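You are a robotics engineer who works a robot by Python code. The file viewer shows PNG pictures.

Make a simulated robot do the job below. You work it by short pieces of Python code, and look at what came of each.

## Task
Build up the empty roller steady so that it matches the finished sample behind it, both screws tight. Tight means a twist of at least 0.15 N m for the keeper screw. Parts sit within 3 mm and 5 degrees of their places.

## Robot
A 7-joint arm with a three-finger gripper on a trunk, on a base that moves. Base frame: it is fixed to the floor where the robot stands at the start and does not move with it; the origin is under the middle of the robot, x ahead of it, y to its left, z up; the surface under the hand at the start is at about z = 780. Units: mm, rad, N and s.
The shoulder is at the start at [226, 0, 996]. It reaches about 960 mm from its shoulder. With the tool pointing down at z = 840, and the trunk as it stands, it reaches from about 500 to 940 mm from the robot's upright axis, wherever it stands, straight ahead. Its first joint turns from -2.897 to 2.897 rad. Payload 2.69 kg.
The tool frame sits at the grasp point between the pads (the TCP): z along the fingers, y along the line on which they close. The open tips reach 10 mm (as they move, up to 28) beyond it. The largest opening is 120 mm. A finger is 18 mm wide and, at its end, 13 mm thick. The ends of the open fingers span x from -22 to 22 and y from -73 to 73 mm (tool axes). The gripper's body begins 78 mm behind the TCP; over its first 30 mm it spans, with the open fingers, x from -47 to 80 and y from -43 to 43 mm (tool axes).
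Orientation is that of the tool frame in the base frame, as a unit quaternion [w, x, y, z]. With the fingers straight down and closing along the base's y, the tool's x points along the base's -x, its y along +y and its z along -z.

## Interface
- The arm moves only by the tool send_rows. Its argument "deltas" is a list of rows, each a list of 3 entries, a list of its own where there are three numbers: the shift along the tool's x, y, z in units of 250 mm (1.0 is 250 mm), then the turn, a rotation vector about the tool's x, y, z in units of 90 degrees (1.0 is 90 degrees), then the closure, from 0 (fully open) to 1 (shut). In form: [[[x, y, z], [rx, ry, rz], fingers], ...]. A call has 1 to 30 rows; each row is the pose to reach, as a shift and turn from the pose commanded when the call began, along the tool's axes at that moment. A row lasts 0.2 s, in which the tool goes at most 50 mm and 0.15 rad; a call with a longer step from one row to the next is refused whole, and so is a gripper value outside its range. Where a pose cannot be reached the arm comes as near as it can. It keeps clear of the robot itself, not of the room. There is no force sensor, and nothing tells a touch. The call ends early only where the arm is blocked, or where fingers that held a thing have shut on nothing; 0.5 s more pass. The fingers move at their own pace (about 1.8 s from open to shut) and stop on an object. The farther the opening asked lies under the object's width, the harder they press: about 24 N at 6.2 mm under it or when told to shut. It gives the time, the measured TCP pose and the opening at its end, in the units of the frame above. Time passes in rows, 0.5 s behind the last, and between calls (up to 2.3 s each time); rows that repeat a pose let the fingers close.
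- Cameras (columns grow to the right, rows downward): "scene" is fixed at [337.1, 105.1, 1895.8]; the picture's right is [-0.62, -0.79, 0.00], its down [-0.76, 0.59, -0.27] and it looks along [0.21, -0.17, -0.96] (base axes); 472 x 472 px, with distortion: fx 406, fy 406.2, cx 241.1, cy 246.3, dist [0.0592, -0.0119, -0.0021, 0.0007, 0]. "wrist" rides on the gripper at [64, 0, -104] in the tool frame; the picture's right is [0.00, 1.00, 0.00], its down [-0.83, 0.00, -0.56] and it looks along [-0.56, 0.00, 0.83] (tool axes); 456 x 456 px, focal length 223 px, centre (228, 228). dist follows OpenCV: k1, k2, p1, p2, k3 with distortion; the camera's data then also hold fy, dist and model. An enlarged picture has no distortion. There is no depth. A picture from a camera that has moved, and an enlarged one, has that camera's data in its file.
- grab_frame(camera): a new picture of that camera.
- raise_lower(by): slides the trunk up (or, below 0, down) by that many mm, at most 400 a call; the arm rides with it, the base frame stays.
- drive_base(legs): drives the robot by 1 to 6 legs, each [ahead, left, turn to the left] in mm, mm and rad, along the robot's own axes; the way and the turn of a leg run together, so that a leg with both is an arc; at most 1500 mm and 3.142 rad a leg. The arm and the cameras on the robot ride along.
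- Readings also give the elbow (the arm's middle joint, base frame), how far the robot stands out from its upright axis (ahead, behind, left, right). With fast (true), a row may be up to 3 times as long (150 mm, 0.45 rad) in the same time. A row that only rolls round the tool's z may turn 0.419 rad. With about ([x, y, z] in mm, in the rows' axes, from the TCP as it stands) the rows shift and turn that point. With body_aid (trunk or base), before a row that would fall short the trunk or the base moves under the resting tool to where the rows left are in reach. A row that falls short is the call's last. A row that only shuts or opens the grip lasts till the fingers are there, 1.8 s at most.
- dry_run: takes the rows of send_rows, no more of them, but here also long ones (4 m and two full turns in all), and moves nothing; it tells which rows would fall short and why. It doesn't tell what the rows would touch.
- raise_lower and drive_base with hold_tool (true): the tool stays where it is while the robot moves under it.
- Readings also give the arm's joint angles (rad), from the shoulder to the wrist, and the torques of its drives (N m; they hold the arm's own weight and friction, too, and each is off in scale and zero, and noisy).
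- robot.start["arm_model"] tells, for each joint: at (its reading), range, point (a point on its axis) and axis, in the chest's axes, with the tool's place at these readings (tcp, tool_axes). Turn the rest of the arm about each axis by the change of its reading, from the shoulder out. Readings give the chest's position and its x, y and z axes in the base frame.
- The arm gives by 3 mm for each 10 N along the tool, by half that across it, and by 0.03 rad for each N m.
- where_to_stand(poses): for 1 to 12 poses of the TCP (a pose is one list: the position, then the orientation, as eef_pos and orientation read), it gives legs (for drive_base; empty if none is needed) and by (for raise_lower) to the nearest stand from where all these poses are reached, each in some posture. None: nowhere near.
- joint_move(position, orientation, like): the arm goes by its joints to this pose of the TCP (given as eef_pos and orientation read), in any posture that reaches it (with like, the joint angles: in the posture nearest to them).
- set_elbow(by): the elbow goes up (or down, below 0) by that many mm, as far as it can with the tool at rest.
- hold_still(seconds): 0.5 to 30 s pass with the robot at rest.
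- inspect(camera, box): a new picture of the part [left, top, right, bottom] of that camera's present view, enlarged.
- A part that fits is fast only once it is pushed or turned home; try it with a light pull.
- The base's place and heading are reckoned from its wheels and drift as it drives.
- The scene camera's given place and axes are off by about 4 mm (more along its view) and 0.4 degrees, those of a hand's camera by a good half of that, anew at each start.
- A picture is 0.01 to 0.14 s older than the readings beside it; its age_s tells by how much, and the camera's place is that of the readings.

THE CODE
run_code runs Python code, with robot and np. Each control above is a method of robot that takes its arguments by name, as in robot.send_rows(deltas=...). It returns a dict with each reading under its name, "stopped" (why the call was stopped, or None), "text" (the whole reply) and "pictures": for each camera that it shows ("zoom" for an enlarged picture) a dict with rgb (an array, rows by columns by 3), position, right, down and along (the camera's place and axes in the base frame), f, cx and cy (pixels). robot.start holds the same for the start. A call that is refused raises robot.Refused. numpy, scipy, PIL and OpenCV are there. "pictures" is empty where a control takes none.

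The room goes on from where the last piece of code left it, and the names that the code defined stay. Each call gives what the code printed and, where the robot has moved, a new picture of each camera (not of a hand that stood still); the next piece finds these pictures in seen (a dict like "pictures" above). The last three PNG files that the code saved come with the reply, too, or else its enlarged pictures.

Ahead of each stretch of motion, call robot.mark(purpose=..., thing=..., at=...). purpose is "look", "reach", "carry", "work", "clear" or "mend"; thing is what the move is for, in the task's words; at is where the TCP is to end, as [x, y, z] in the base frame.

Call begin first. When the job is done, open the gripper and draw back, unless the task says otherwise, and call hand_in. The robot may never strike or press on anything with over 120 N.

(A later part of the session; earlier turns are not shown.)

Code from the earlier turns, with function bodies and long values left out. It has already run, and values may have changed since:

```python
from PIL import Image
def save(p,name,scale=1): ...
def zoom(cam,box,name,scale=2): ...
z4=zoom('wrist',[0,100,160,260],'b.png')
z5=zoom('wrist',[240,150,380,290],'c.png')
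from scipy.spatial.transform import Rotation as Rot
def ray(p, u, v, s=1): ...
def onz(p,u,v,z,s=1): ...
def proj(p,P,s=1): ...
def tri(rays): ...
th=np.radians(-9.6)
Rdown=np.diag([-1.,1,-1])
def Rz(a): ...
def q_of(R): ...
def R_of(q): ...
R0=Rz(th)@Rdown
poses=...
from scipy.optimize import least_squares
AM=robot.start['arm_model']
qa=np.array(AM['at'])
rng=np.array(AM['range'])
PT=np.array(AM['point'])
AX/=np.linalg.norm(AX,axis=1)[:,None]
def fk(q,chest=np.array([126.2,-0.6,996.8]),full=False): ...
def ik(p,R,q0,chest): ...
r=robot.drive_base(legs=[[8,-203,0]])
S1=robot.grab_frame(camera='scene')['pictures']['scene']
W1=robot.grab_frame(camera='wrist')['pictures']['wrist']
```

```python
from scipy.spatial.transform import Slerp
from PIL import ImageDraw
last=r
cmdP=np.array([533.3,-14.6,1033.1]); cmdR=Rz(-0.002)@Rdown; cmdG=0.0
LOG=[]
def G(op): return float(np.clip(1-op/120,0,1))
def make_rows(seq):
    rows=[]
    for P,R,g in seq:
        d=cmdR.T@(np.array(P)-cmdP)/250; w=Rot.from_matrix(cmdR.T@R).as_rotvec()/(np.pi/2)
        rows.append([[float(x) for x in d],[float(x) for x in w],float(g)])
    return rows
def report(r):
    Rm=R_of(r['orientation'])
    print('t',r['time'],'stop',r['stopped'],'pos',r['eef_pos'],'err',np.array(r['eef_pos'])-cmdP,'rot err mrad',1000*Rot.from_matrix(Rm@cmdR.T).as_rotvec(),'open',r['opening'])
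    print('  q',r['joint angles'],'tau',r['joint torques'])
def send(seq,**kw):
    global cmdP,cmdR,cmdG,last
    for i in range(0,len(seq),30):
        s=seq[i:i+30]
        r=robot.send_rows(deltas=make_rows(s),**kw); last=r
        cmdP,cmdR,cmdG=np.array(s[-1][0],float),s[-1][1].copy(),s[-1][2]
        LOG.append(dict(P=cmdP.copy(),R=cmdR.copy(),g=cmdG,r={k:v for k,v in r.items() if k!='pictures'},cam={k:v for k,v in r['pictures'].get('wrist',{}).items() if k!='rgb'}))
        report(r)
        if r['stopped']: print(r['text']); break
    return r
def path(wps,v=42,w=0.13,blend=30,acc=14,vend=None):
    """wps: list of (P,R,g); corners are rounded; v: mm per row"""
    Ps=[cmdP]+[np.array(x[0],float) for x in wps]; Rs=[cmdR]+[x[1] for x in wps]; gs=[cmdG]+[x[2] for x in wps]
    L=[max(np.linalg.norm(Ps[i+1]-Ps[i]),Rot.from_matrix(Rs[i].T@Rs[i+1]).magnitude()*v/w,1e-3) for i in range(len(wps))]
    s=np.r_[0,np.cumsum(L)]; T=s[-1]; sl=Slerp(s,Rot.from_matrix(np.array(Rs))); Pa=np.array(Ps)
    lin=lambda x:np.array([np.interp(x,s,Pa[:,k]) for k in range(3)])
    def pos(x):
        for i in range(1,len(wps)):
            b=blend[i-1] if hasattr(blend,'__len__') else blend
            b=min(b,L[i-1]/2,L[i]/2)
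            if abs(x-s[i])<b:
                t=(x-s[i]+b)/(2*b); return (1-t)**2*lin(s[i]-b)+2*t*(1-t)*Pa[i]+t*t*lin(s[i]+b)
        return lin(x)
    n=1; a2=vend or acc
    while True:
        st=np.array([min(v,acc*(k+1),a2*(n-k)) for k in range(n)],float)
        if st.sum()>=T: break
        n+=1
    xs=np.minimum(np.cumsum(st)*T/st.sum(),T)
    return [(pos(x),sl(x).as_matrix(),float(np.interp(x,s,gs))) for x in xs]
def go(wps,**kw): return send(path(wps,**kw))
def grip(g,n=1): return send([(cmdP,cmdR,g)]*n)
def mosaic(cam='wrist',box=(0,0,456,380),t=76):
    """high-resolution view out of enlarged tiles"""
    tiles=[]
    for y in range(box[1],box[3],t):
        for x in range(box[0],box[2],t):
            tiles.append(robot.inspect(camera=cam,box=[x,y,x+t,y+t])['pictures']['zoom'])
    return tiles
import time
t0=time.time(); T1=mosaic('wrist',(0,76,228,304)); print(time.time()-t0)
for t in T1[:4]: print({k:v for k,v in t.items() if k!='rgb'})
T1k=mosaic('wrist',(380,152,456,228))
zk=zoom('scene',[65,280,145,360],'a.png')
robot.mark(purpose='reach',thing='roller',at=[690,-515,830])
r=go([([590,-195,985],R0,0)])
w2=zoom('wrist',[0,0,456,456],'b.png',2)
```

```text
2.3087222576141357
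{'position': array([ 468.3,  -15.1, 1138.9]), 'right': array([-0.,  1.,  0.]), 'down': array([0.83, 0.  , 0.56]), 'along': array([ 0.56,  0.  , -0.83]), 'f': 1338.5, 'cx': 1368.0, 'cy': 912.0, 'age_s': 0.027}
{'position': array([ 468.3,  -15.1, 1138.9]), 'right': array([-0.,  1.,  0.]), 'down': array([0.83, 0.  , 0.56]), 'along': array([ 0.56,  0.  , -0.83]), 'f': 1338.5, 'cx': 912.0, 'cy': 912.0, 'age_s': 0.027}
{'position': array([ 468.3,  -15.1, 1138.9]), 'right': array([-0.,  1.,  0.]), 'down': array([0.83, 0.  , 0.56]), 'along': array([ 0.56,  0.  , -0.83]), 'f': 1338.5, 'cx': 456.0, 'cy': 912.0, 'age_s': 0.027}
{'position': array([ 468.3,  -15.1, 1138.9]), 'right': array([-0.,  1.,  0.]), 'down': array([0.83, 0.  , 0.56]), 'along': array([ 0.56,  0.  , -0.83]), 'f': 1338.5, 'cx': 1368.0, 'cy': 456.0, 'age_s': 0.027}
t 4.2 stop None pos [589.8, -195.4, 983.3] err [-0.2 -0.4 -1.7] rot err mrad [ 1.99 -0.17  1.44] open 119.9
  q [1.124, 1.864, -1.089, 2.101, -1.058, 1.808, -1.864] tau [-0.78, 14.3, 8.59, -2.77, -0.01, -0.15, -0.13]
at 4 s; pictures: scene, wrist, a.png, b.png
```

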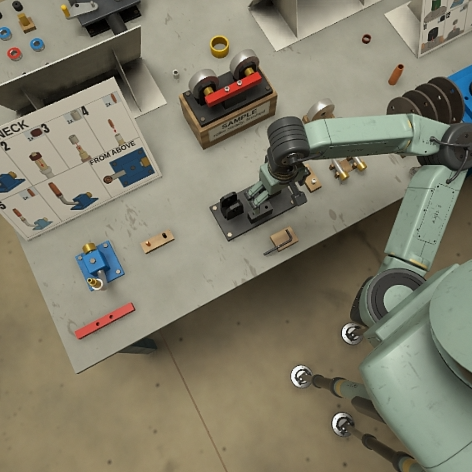

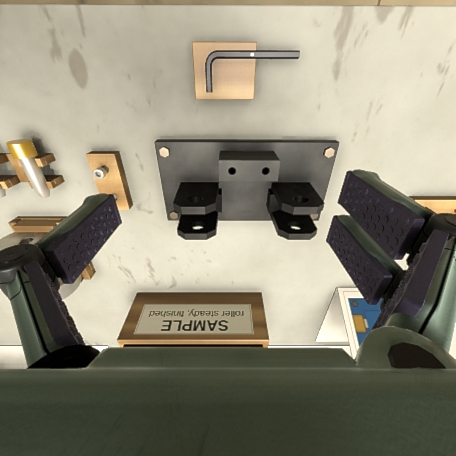

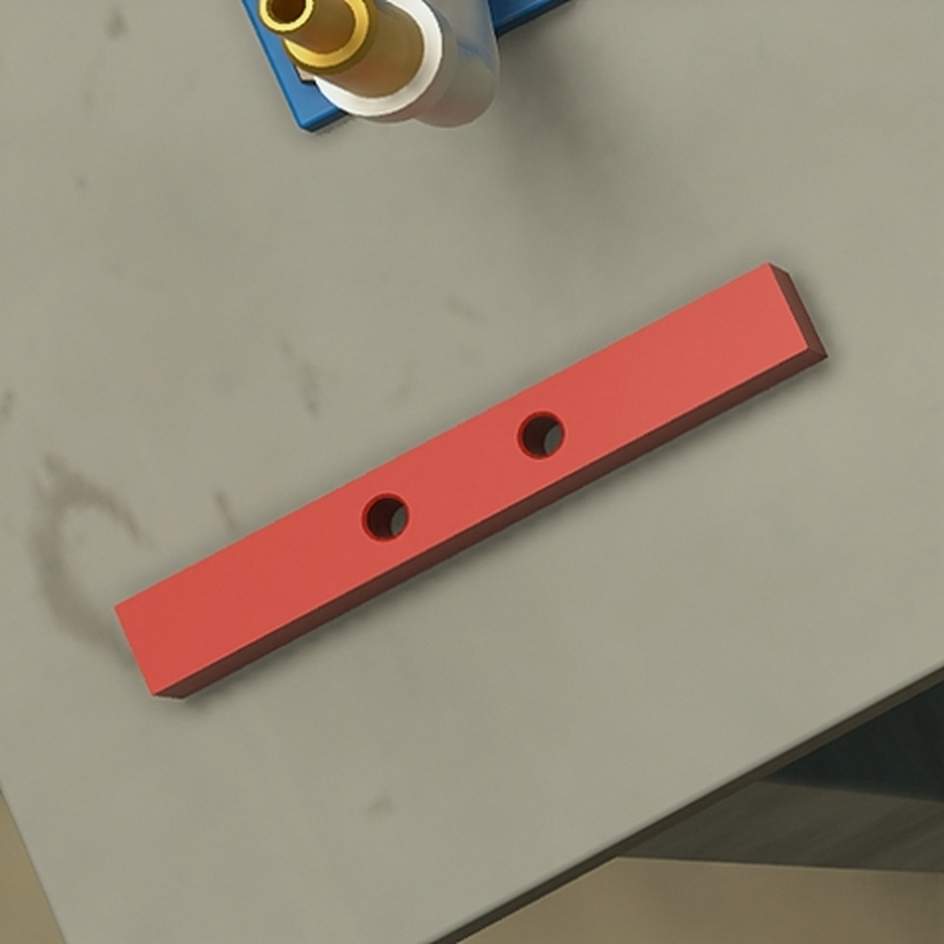

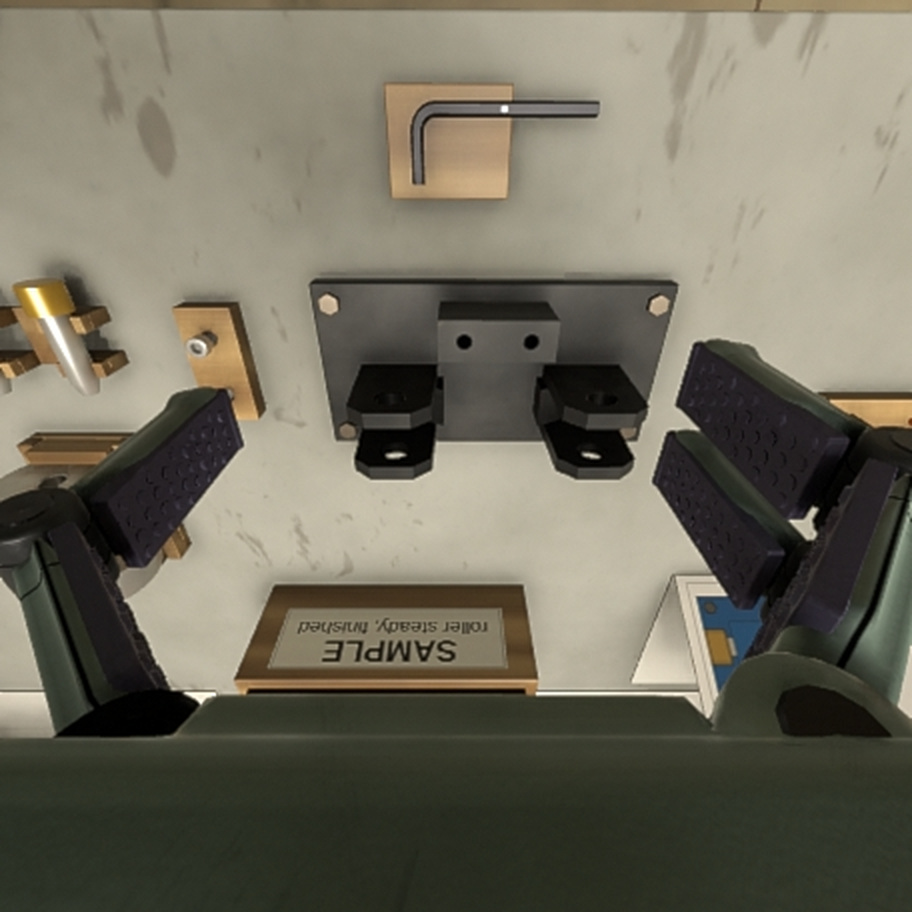

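```python
def stitch(tiles):
    big=np.zeros((456*6,456*6,3),np.uint8)
    for t in tiles:
        x=int(round(1368-t['cx'])); y=int(round(1368-t['cy'])); big[y:y+456,x:x+456]=t['rgb']
    p={k:v for k,v in tiles[0].items()}; p['rgb']=big; p['cx']=1367.5; p['cy']=1367.5
    return p
V={}
V[1]=stitch(T1+T1k)
def snap(n,box=(0,0,456,380)):
    V[n]=stitch(mosaic('wrist',box)); V[n]['cmdP']=cmdP.copy(); V[n]['cmdR']=cmdR.copy(); V[n]['eef']=np.array(last['eef_pos']); V[n]['ori']=last['orientation']; V[n]['q']=last['joint angles']; V[n]['chest']=last['chest position']; return V[n]
def show(p,box,name,gamma=1.0,size=950,lines=None,pts=None,ticks=True):
    x0,y0,x1,y1=[int(b) for b in box]; s=size/max(x1-x0,y1-y0)
    im=Image.fromarray(np.asarray(p['rgb']).astype(np.uint8)).crop((x0,y0,x1,y1))
    im=Image.fromarray((255*(np.asarray(im)/255.)**gamma).astype(np.uint8)).resize((int(round((x1-x0)*s)),int(round((y1-y0)*s))),Image.BICUBIC)
    d=ImageDraw.Draw(im)
    if ticks:
        st=[k for k in (10,20,50,100,200,500) if k*s>=70][0]
        for x in range((x0//st+1)*st,x1,st): d.line([((x+.5-x0)*s,0),((x+.5-x0)*s,8)],fill=(0,255,255)); d.text(((x-x0)*s+2,8),str(x),fill=(0,255,255))
        for y in range((y0//st+1)*st,y1,st): d.line([(0,(y+.5-y0)*s),(8,(y+.5-y0)*s)],fill=(0,255,255)); d.text((10,(y-y0)*s-4),str(y),fill=(0,255,255))
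    for l in lines or []:
        uv=(proj(p,np.array(l))+0.5-[x0,y0])*s-0.5; d.line([tuple(u) for u in uv],fill=(0,255,0),width=1)
    for u in pts if pts is not None else []:
        u=(np.array(u)+0.5-[x0,y0])*s-0.5; d.ellipse([u[0]-1.5,u[1]-1.5,u[0]+1.5,u[1]+1.5],fill=(255,0,255))
    im.save(name); print(name,'origin',x0,y0,'scale',s)
snap(2)
show(V[2],(880,780,1530,1480),'a.png',0.55,size=980)
show(V[2],(1430,780,2080,1480),'b.png',0.55,size=980)
s2=zoom('scene',[200,170,280,250],'c.png'); show(s2,(0,0,472,472),'c.png',0.55,size=944)
```

```text
a.png origin 880 780 scale 1.4
b.png origin 1430 780 scale 1.4
c.png origin 0 0 scale 2.0
at 4 s; pictures: a.png, b.png, c.png
```

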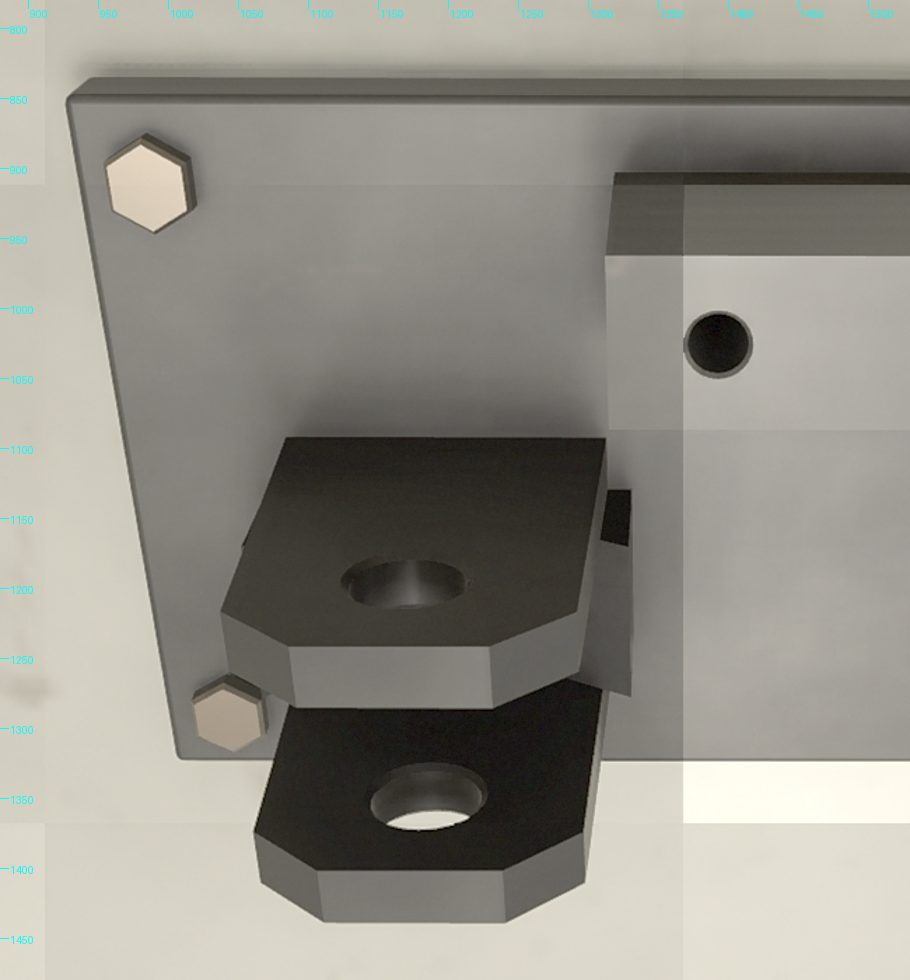

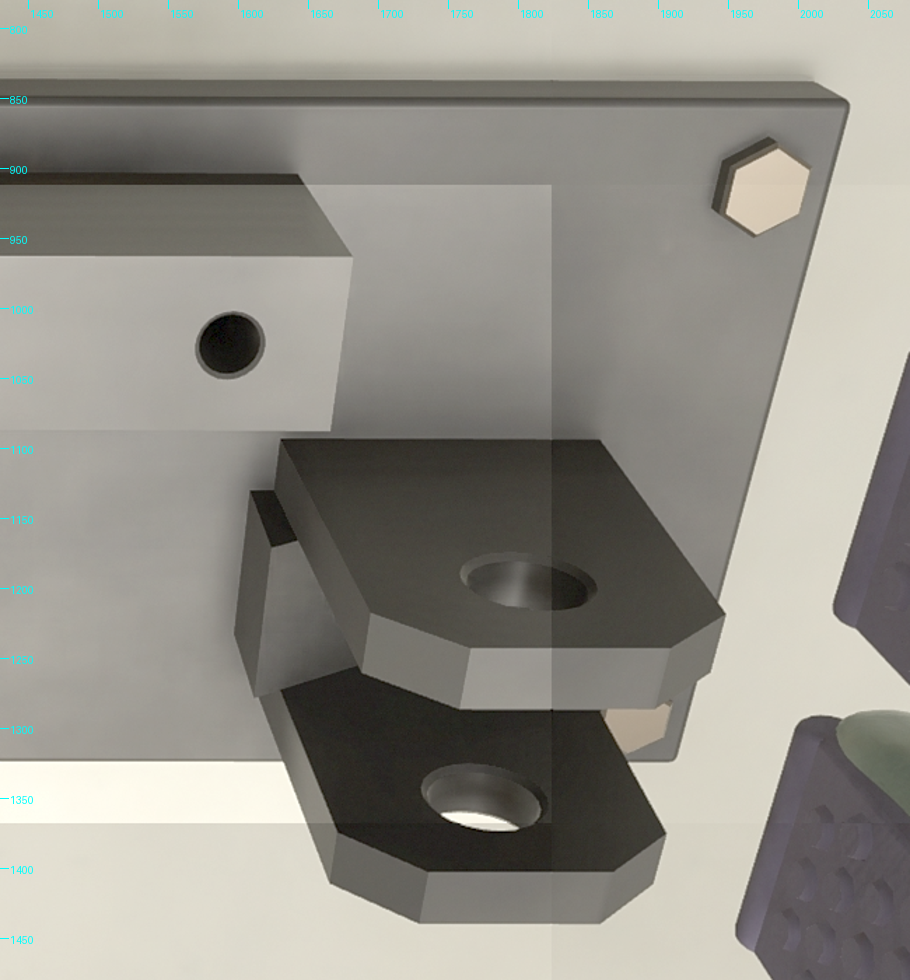

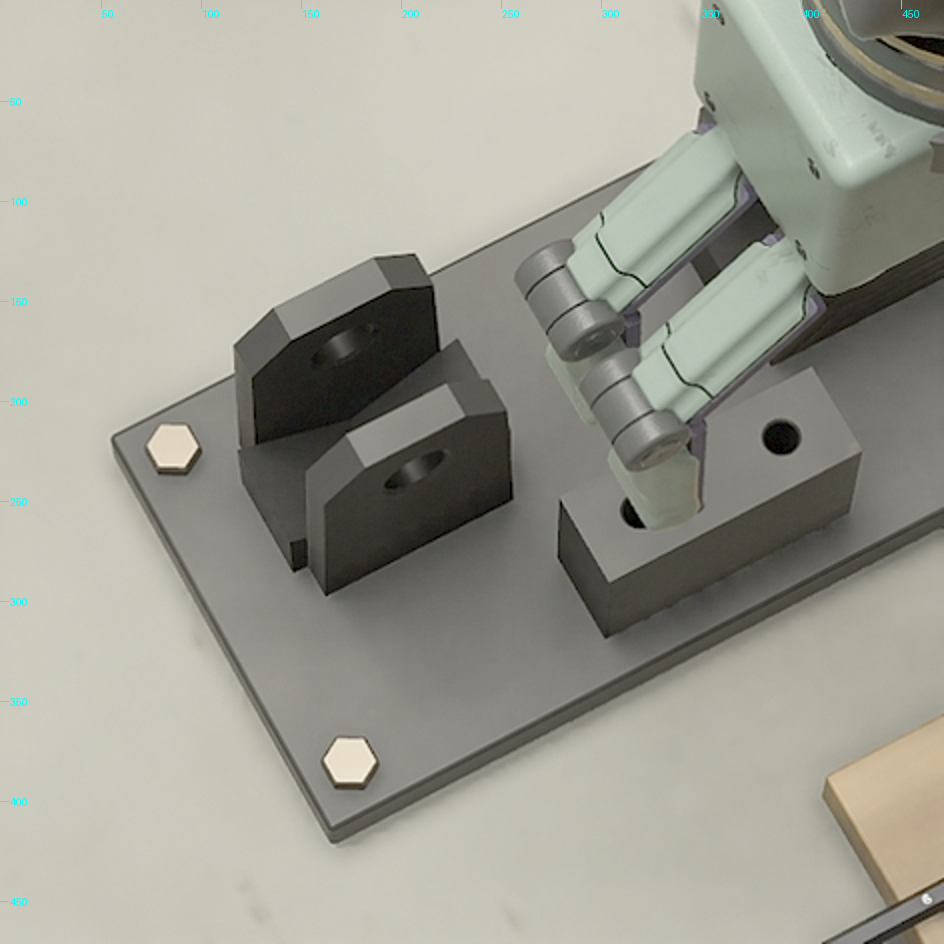

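```python
show(V[1],(600,900,1300,1600),'a.png',0.55,size=980)
show(V[1],(0,750,700,1450),'b.png',0.55,size=980)
show(V[2],(0,780,820,1600),'c.png',0.8,size=984)
for k in (1,2): print({a:np.round(b,4).tolist() for a,b in V[k].items() if a in('position','right','down','along','f','eef')})
print({a:np.round(b,4).tolist() for a,b in LOG[-1]['cam'].items()})
```

```text
a.png origin 600 900 scale 1.4
b.png origin 0 750 scale 1.4
c.png origin 0 780 scale 1.2
{'position': [468.3, -15.1, 1138.9], 'right': [-0.0031, 1.0, 0.0013], 'down': [0.8317, 0.0019, 0.5553], 'along': [0.5553, 0.0028, -0.8317], 'f': 1338.5}
{'position': [526.4, -185.1, 1087.9], 'right': [0.1594, 0.9872, 0.0024], 'down': [0.8226, -0.1342, 0.5525], 'along': [0.5457, -0.0861, -0.8335], 'f': 1338.5, 'eef': [589.8, -195.4, 983.3]}
{}
at 4 s; pictures: a.png, b.png, c.png
```

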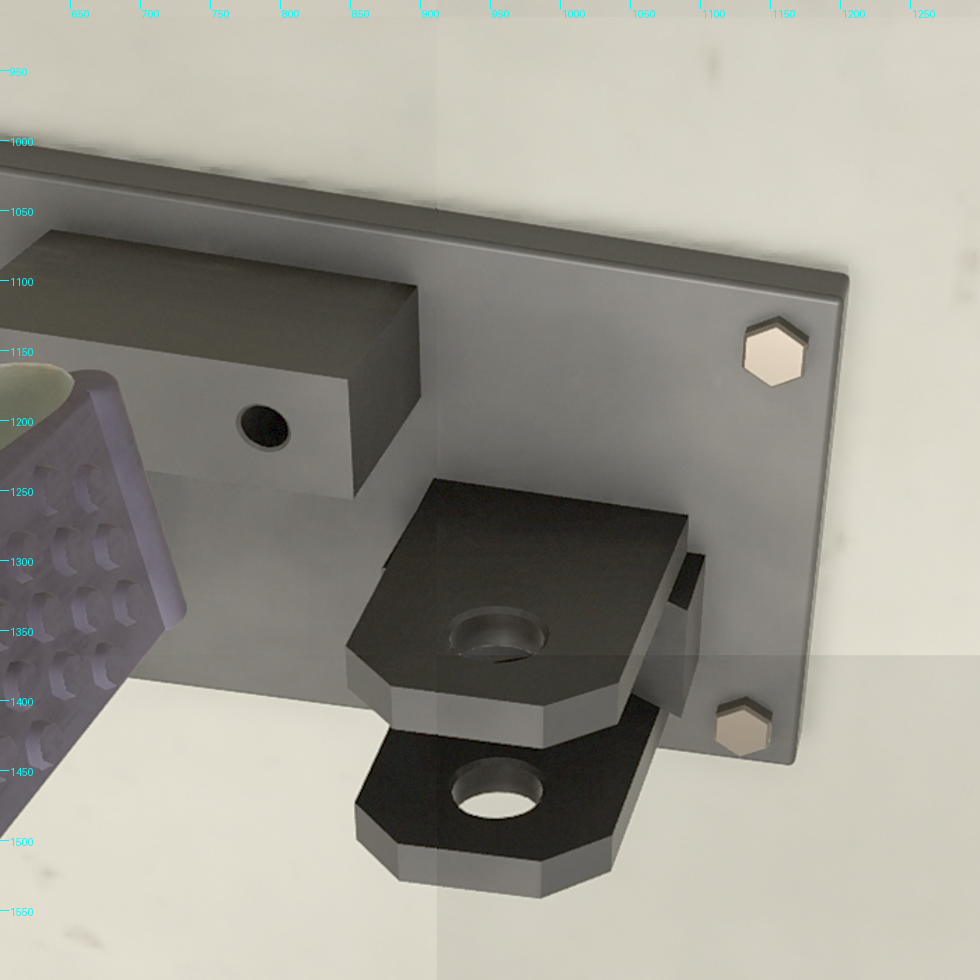

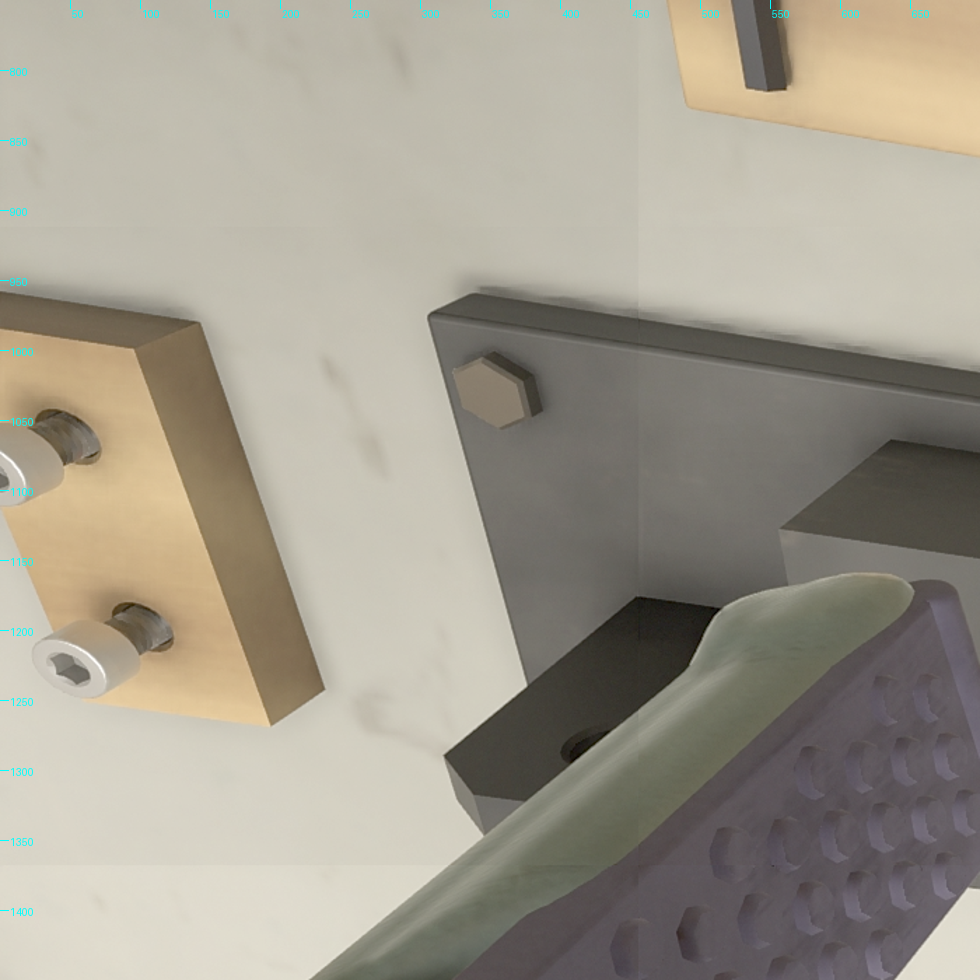

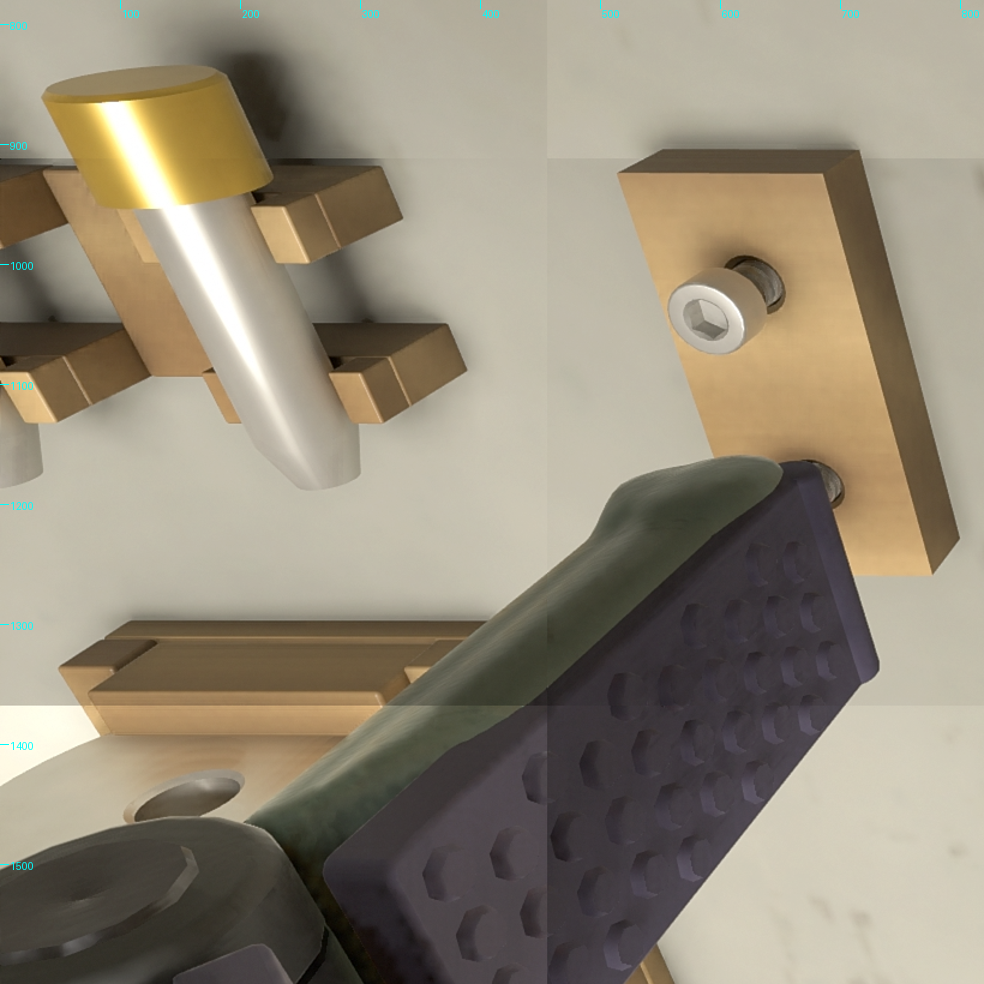

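```python
OBS=[]  # (view key, point name, u, v)
def add(view,org,s,d):
    for n,(u,v) in d.items(): OBS.append((view,n,(u+.5)/s-.5+org[0],(v+.5)/s-.5+org[1]))
# names: side(L/R)_feature
add(2,(880,780),1.4,{'R_boltf':(149,189),'R_boltr':(229,718),'R_blk_fb':(615,172),'R_blk_ft':(605,255),'R_tap':(718,344),'R_c_1_b_o':(286,437),'R_c_1_b_i':(606,438),'R_c_1_s_o':(220,611),'R_c_1_s_i':(578,612),'R_c_1_t_o':(290,646),'R_c_1_t_i':(490,646),'R_c_2_t_o':(297,708),'R_c_2_t_i':(493,709),'R_c_2_s_i':(580,671),'R_hole_1':(405,581),'R_c_3_s_o':(254,831),'R_c_3_s_i':(583,832),'R_c_3_t_o':(318,870),'R_c_3_t_i':(503,870),'R_c_4_t_o':(324,922),'R_c_4_t_i':(505,922),'R_c_4_s_o':(261,882),'R_c_4_s_i':(585,882),'R_hole_3':(429,795)})
add(2,(1430,780),1.4,{'L_boltf':(767,192),'L_blk_fb':(298,174),'L_blk_ft':(352,257),'L_blk_rt':(331,431),'L_tap':(230,345),'L_c_1_b_i':(281,439),'L_c_1_b_o':(600,440),'L_c_1_s_i':(370,613),'L_c_1_s_o':(726,614),'L_c_1_t_i':(470,647),'L_c_1_t_o':(671,648),'L_c_2_t_i':(460,709),'L_c_2_t_o':(657,710),'L_c_2_s_i':(362,672),'L_c_2_s_o':(711,672),'L_hole_1':(528,581),'L_c_3_s_i':(337,832),'L_c_3_s_o':(666,833),'L_c_3_t_i':(428,871),'L_c_3_t_o':(613,871),'L_c_4_t_i':(419,923),'L_c_4_t_o':(600,923),'L_c_4_s_i':(330,883),'L_c_4_s_o':(653,883),'L_hole_3':(484,796)})
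add(1,(600,900),1.4,{'L_boltf':(775,357),'L_boltr':(742,731),'R_blk_fb':(51,230),'L_blk_fb':(417,286),'L_blk_ft':(348,379),'L_blk_rt':(354,498),'L_blk_rb':(421,396),'L_tap':(264,427),'L_c_1_b_i':(434,478),'L_c_1_b_o':(688,515),'L_c_1_s_i':(346,646),'L_c_1_s_o':(618,682),'L_c_1_t_i':(390,685),'L_c_1_t_o':(543,705),'L_c_2_t_i':(392,729),'L_c_2_t_o':(543,748),'L_c_2_s_o':(617,724),'L_hole_1':(498,633),'L_c_3_s_i':(355,803),'L_c_3_s_o':(612,835),'L_c_3_t_i':(398,843),'L_c_3_t_o':(541,861),'L_c_4_t_i':(399,880),'L_c_4_t_o':(541,898),'L_c_4_s_o':(611,871),'L_hole_3':(497,787)})
add(1,(0,750),1.4,{'R_boltf':(491,393),'R_blk_ft':(779,528),'R_c_1_b_o':(637,597),'R_c_1_s_o':(444,756)})
V['s2']=s2
add('s2',(0,0),2,{'L_boltf':(350,760),'L_boltr':(173,447),'R_tap':(782,437),'L_blk_ft':(611,581),'L_blk_fb':(607,637),'L_blk_rt':(559,498),'R_blk_ft':(861,451),'R_blk_rt':(811,368),'L_c_1_b_o':(327,596),'L_c_1_b_i':(513,498),'L_c_1_t_o':(361,468),'L_c_1_t_i':(466,414),'L_c_2_t_o':(344,436),'L_c_2_t_i':(448,383),'L_c_3_t_o':(290,339),'L_c_3_t_i':(393,287),'L_c_4_t_o':(273,309),'L_c_4_t_i':(376,257),'L_hole_1':(414,470),'L_hole_3':(343,345)})
SH0=dict(bl=36,bf=14,br=14,bh=30,hs=20,cb=62,cw=25,c1=35,c2=47,c3=80,c4=92,sh=58,ct=70,tw=14,hh=46,ba1=-10,ba2=90,bb=105,bth=4)
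def local(n,S):
    t=n.split('_'); sg=1 if t[0]=='L' else -1
    if t[1]=='boltf': return np.array([S['ba1'],sg*S['bb'],S['bth']])
    if t[1]=='boltr': return np.array([S['ba2'],sg*S['bb'],S['bth']])
    if t[1]=='tap': return np.array([0,sg*S['hs'],S['bh']])
    if t[1]=='blk': return np.array([-S['bf'] if t[2][0]=='f' else S['br'],sg*S['bl'],S['bh'] if t[2][1]=='t' else 0])
    if t[1]=='hole': return np.array([S['c'+t[2]],sg*S['cb'],S['hh']])
    if t[1]=='c':
        w=S['tw'] if t[3]=='t' else S['cw']
        return np.array([S['c'+t[2]],sg*(S['cb']+(w if t[4]=='o' else -w)),{'b':0,'s':S['sh'],'t':S['ct']}[t[3]]])
def camR(p):
    M=np.c_[p['right'],p['down'],p['along']]; u,_,vt=np.linalg.svd(M); return u@vt
def adj(p,d):
    R=camR(p); q=dict(p); q['position']=np.array(p['position'])+R@d[:3]; R2=R@Rot.from_rotvec(d[3:]/1000).as_matrix()
    q['right'],q['down'],q['along']=R2.T; return q
def is_model(n): return n[:2] in('L_','R_')
def bundle(verbose=True,sp=0.5,sr=1.5):
    global SH,ST,HE,SC,VA,FP
    wv=sorted({o[0] for o in OBS if not isinstance(o[0],str)}); ks=list(SH0)
    fp=sorted({o[1] for o in OBS if not is_model(o[1])}); fp=[n for n in fp if len({o[0] for o in OBS if o[1]==n})>1]
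    f0=[tri([ray(V[o[0]],o[2],o[3]) for o in OBS if o[1]==n])[0] for n in fp]
    x0=np.r_[[SH0[k] for k in ks],[620,-185,788,-9.5],np.zeros(12+6*len(wv)),np.ravel(f0)]
    byv={}
    for o in OBS:
        if is_model(o[1]) or o[1] in fp: byv.setdefault(o[0],[]).append(o)
    def unpack(x):
        S=dict(zip(ks,x)); i=len(ks); st=x[i:i+4]; he=x[i+4:i+10]; sc=x[i+10:i+16]; pv=x[i+16:i+16+6*len(wv)].reshape(-1,6); F=dict(zip(fp,x[i+16+6*len(wv):].reshape(-1,3)))
        return S,st,he,sc,pv,F
    def f(x,ret=False):
        S,st,he,sc,pv,F=unpack(x); Rs=Rz(np.radians(st[3])); res=[]; cams={}; rr={}
        for k,os in byv.items():
            c=adj(V[k],sc if isinstance(k,str) else he+pv[wv.index(k)]); cams[k]=c
            P=np.array([Rs@local(o[1],S)+st[:3] if is_model(o[1]) else F[o[1]] for o in os])
            e=proj(c,P)-np.array([o[2:] for o in os]); res.append(e.ravel()/0.8); rr[k]=e
        if ret: return cams,rr
        res+= [he/np.r_[[2.]*3,[4.]*3],sc/np.r_[4,4,8,[7.]*3],(pv/np.r_[[sp]*3,[sr]*3]).ravel()]
        return np.concatenate(res)
    s=least_squares(f,x0,loss='soft_l1',f_scale=3); SH,ST,HE,SC,pv,FP=unpack(s.x); VA,rr=f(s.x,True)
    sd=np.sqrt(np.diag(np.linalg.inv(s.jac.T@s.jac))); i=len(ks)
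    if verbose:
        print({k:round(float(v),1) for k,v in SH.items()}); print('ST',ST,'+-',sd[i:i+4]); print('HE',HE,'+-',sd[i+4:i+10]); print('SC',SC)
        for k in byv:
            e=np.linalg.norm(rr[k],axis=1); print(k,'rms',round(float(np.sqrt((e**2).mean())),2),'worst',byv[k][e.argmax()][1],round(float(e.max()),1), pv[wv.index(k)] if k in wv else '')
bundle()
```

```text
{'bl': 33.8, 'bf': 11.9, 'br': 11.9, 'bh': 40.8, 'hs': 18.9, 'cb': 61.8, 'cw': 24.0, 'c1': 29.9, 'c2': 39.0, 'c3': 65.4, 'c4': 74.4, 'sh': 60.7, 'ct': 70.6, 'tw': 13.0, 'hh': 51.1, 'ba1': -10.3, 'ba2': 80.2, 'bb': 102.6, 'bth': 3.4}
ST [ 615.85 -175.28  802.66   -9.45] +- [2.15 1.96 2.54 0.18]
HE [ 0.1   0.57  0.19 -1.64 -1.33  0.28] +- [1.83 1.87 1.96 1.77 1.97 2.57]
SC [ 0.59  1.54  0.71 -4.29 -4.4  -0.17]
2 rms 2.35 worst L_c_1_b_i 8.5 [-0.08  0.26 -0.23 -0.53 -0.56  1.09]
1 rms 1.94 worst L_c_1_b_o 6.3 [ 0.08 -0.22  0.24  0.3   0.37 -1.05]
s2 rms 1.4 worst L_c_1_b_o 3.4
at 4 s; pictures: none, as the robot has not moved
```

```python
def px(org,s,u,v): return ((u+.5)/s-.5+org[0],(v+.5)/s-.5+org[1])
print('plate bottom L',tri([ray(V[1],*px((600,900),1.4,847,274)),ray(V[2],*px((1430,780),1.4,813,81))]))
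print('plate bottom R',tri([ray(V[1],*px((0,750),1.4,473,293)),ray(V[2],*px((880,780),1.4,92,77))]))
print('screw block',tri([ray(V[1],*px((0,750),1.4,200,323)),ray(V[2],*px((0,780),1.2,860,150))]),tri([ray(V[1],*px((0,750),1.4,325,689)),ray(V[2],*px((0,780),1.2,960,539))]))
print('W0-V1',tri([ray(V[1],*px((600,900),1.4,847,274)),ray(z4,465,494,2)]))
print('scene-V2',tri([ray(s2,335,843,2),ray(V[2],*px((1430,780),1.4,813,81))]))
print('keeper',tri([ray(z5,412,352,2),ray(zk,541,435,2)]),tri([ray(z5,551,373,2),ray(zk,385,517,2)]))
SH0['cwb']=25
_local=local
def local(n,S):
    t=n.split('_'); sg=1 if t[0]=='L' else -1
    if t[1]=='c' and t[3]=='b': return np.array([S['c'+t[2]],sg*(S['cb']+(S['cwb'] if t[4]=='o' else -S['cwb'])),0])
    return _local(n,S)
bundle()
```

```text
plate bottom L (array([611.26, -59.32, 788.67]), [0.3872773127123211, 0.3872773127126389])
plate bottom R (array([ 574.03, -282.27,  789.93]), [0.1165506844140523, 0.11655068441446824])
screw block (array([ 580.05, -336.46,  789.19]), [0.09737579694845014, 0.0973757969483519]) (array([ 658.27, -349.81,  788.7 ]), [0.019025347569882667, 0.019025347569708684])
W0-V1 (array([610.1 , -59.06, 790.14]), [0.8996937856579998, 0.8996937856579162])
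scene-V2 (array([609.46, -65.1 , 802.42]), [2.387602451727144, 2.3876024517272283])
keeper (array([636.07, 309.26, 803.48]), [4.060063387518864, 4.060063387518747]) (array([641.03, 345.68, 806.44]), [4.131052638541094, 4.131052638541137])
{'bl': 33.8, 'bf': 11.8, 'br': 11.9, 'bh': 41.4, 'hs': 18.9, 'cb': 61.7, 'cw': 23.8, 'c1': 29.9, 'c2': 39.0, 'c3': 65.3, 'c4': 74.2, 'sh': 61.3, 'ct': 71.2, 'tw': 13.0, 'hh': 51.6, 'ba1': -10.5, 'ba2': 79.8, 'bb': 102.5, 'bth': 4.2, 'cwb': 25.7}
ST [ 614.68 -175.19  801.83   -9.38] +- [2.13 1.95 2.52 0.17]
HE [ 0.01  0.51  0.2   1.85 -1.1  -0.14] +- [1.82 1.86 1.96 1.64 1.92 2.54]
SC [ 0.74  0.99  0.85 -5.74 -3.76 -1.5 ]
2 rms 0.76 worst R_hole_1 2.2 [-0.1   0.15 -0.22 -0.18 -0.3   0.38]
1 rms 0.63 worst R_boltf 1.4 [ 0.1  -0.12  0.23  0.44  0.15 -0.4 ]
s2 rms 0.96 worst L_c_1_t_o 1.8
at 4 s; pictures: none, as the robot has not moved
```

```python
r=go([([630,-470,965],R0,0)])
snap(3)
show(V[3],(0,0,2736,2280),'a.png',0.8,size=1000)
s3=zoom('scene',[205,160,310,265],'c.png'); show(s3,(0,0,472,472),'c.png',0.55,size=944)
```

```text
t 6.6 stop None pos [628.4, -471.0, 964.4] err [-1.6 -1.  -0.6] rot err mrad [ 1.99 -0.17 -0.72] open 119.9
  q [1.513, 1.834, -1.264, 1.731, -1.25, 1.82, -2.676] tau [-0.4, 17.82, 9.72, -1.4, 0.02, -0.29, -0.15]
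a.png origin 0 0 scale 0.3654970760233918
c.png origin 0 0 scale 2.0
at 7 s; pictures: scene, wrist, a.png, c.png
```

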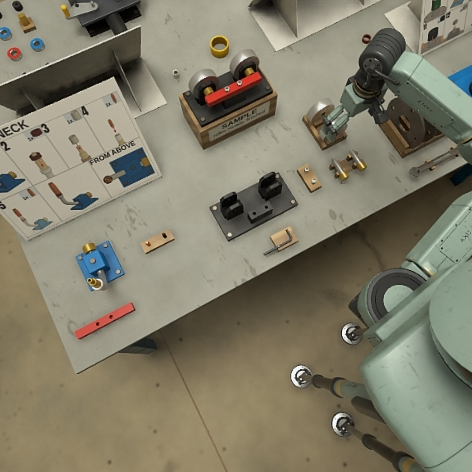

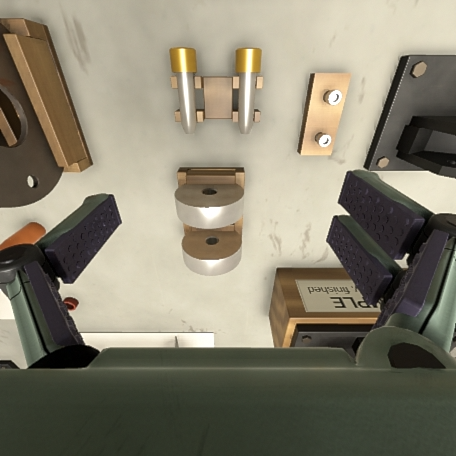

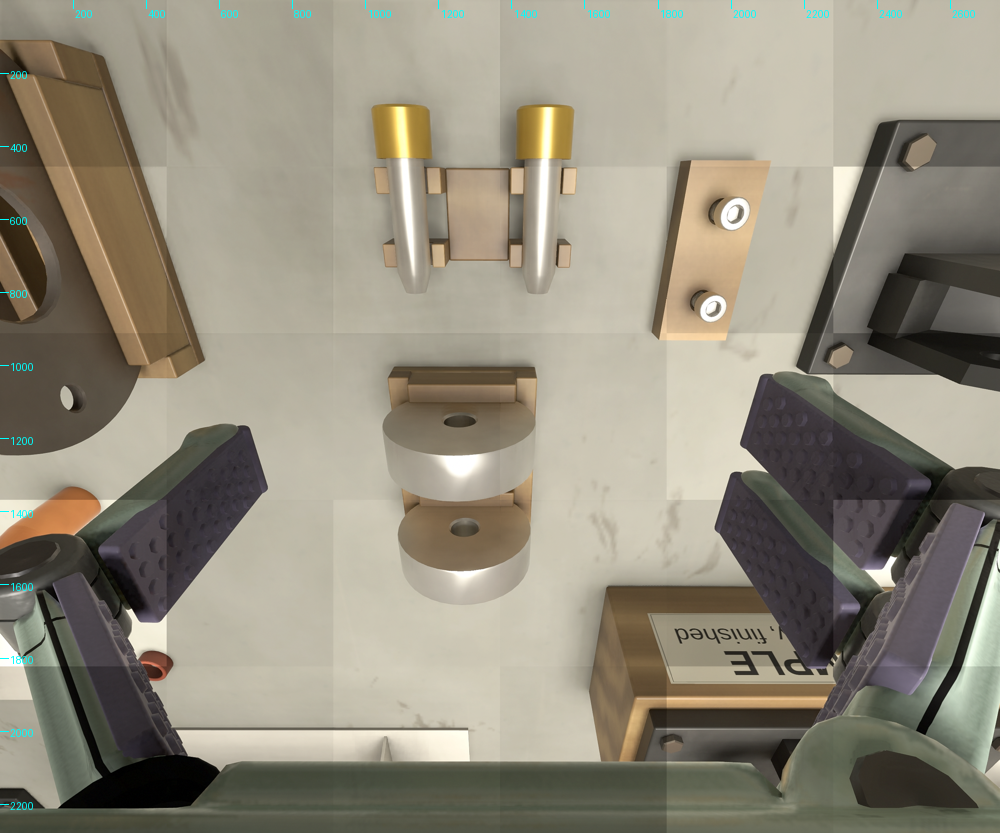

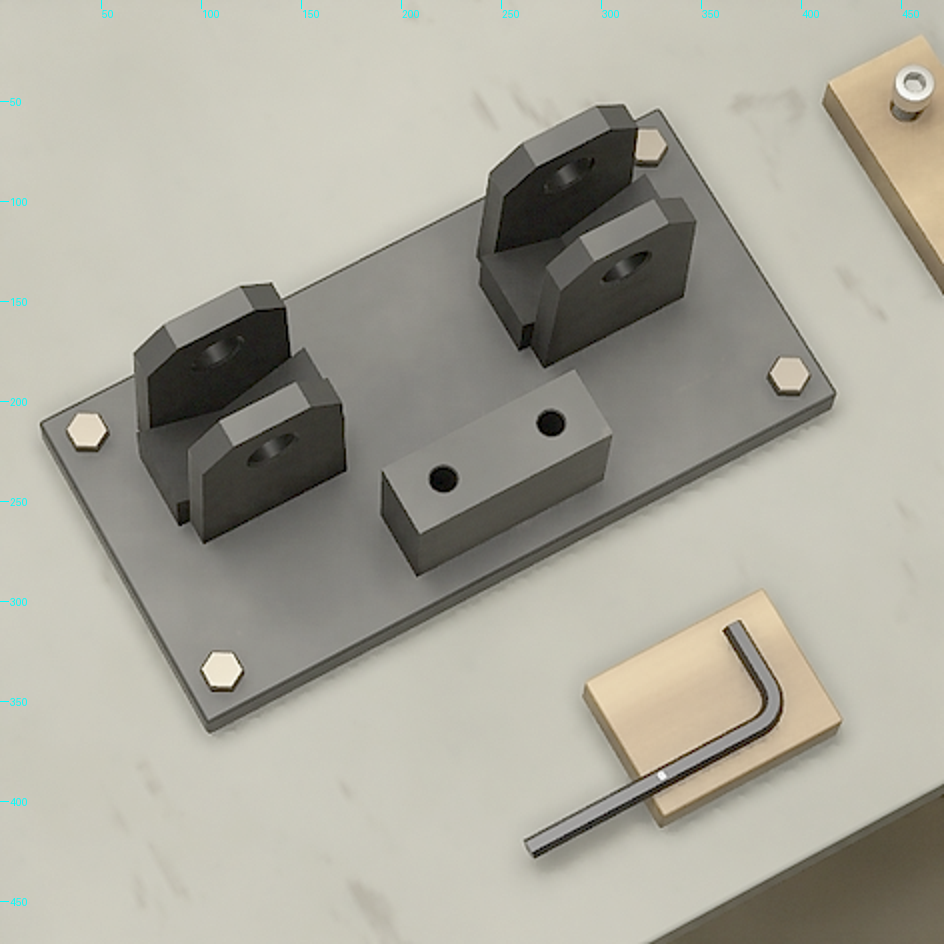

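```python
show(V[3],(1756,250,2736,1130),'a.png',0.6,size=980)
show(V[3],(940,970,1640,1670),'b.png',1,size=980)
show(V[3],(960,200,1660,900),'c.png',1,size=980)
```

```text
a.png origin 1756 250 scale 1.0
b.png origin 940 970 scale 1.4
c.png origin 960 200 scale 1.4
at 7 s; pictures: a.png, b.png, c.png
```

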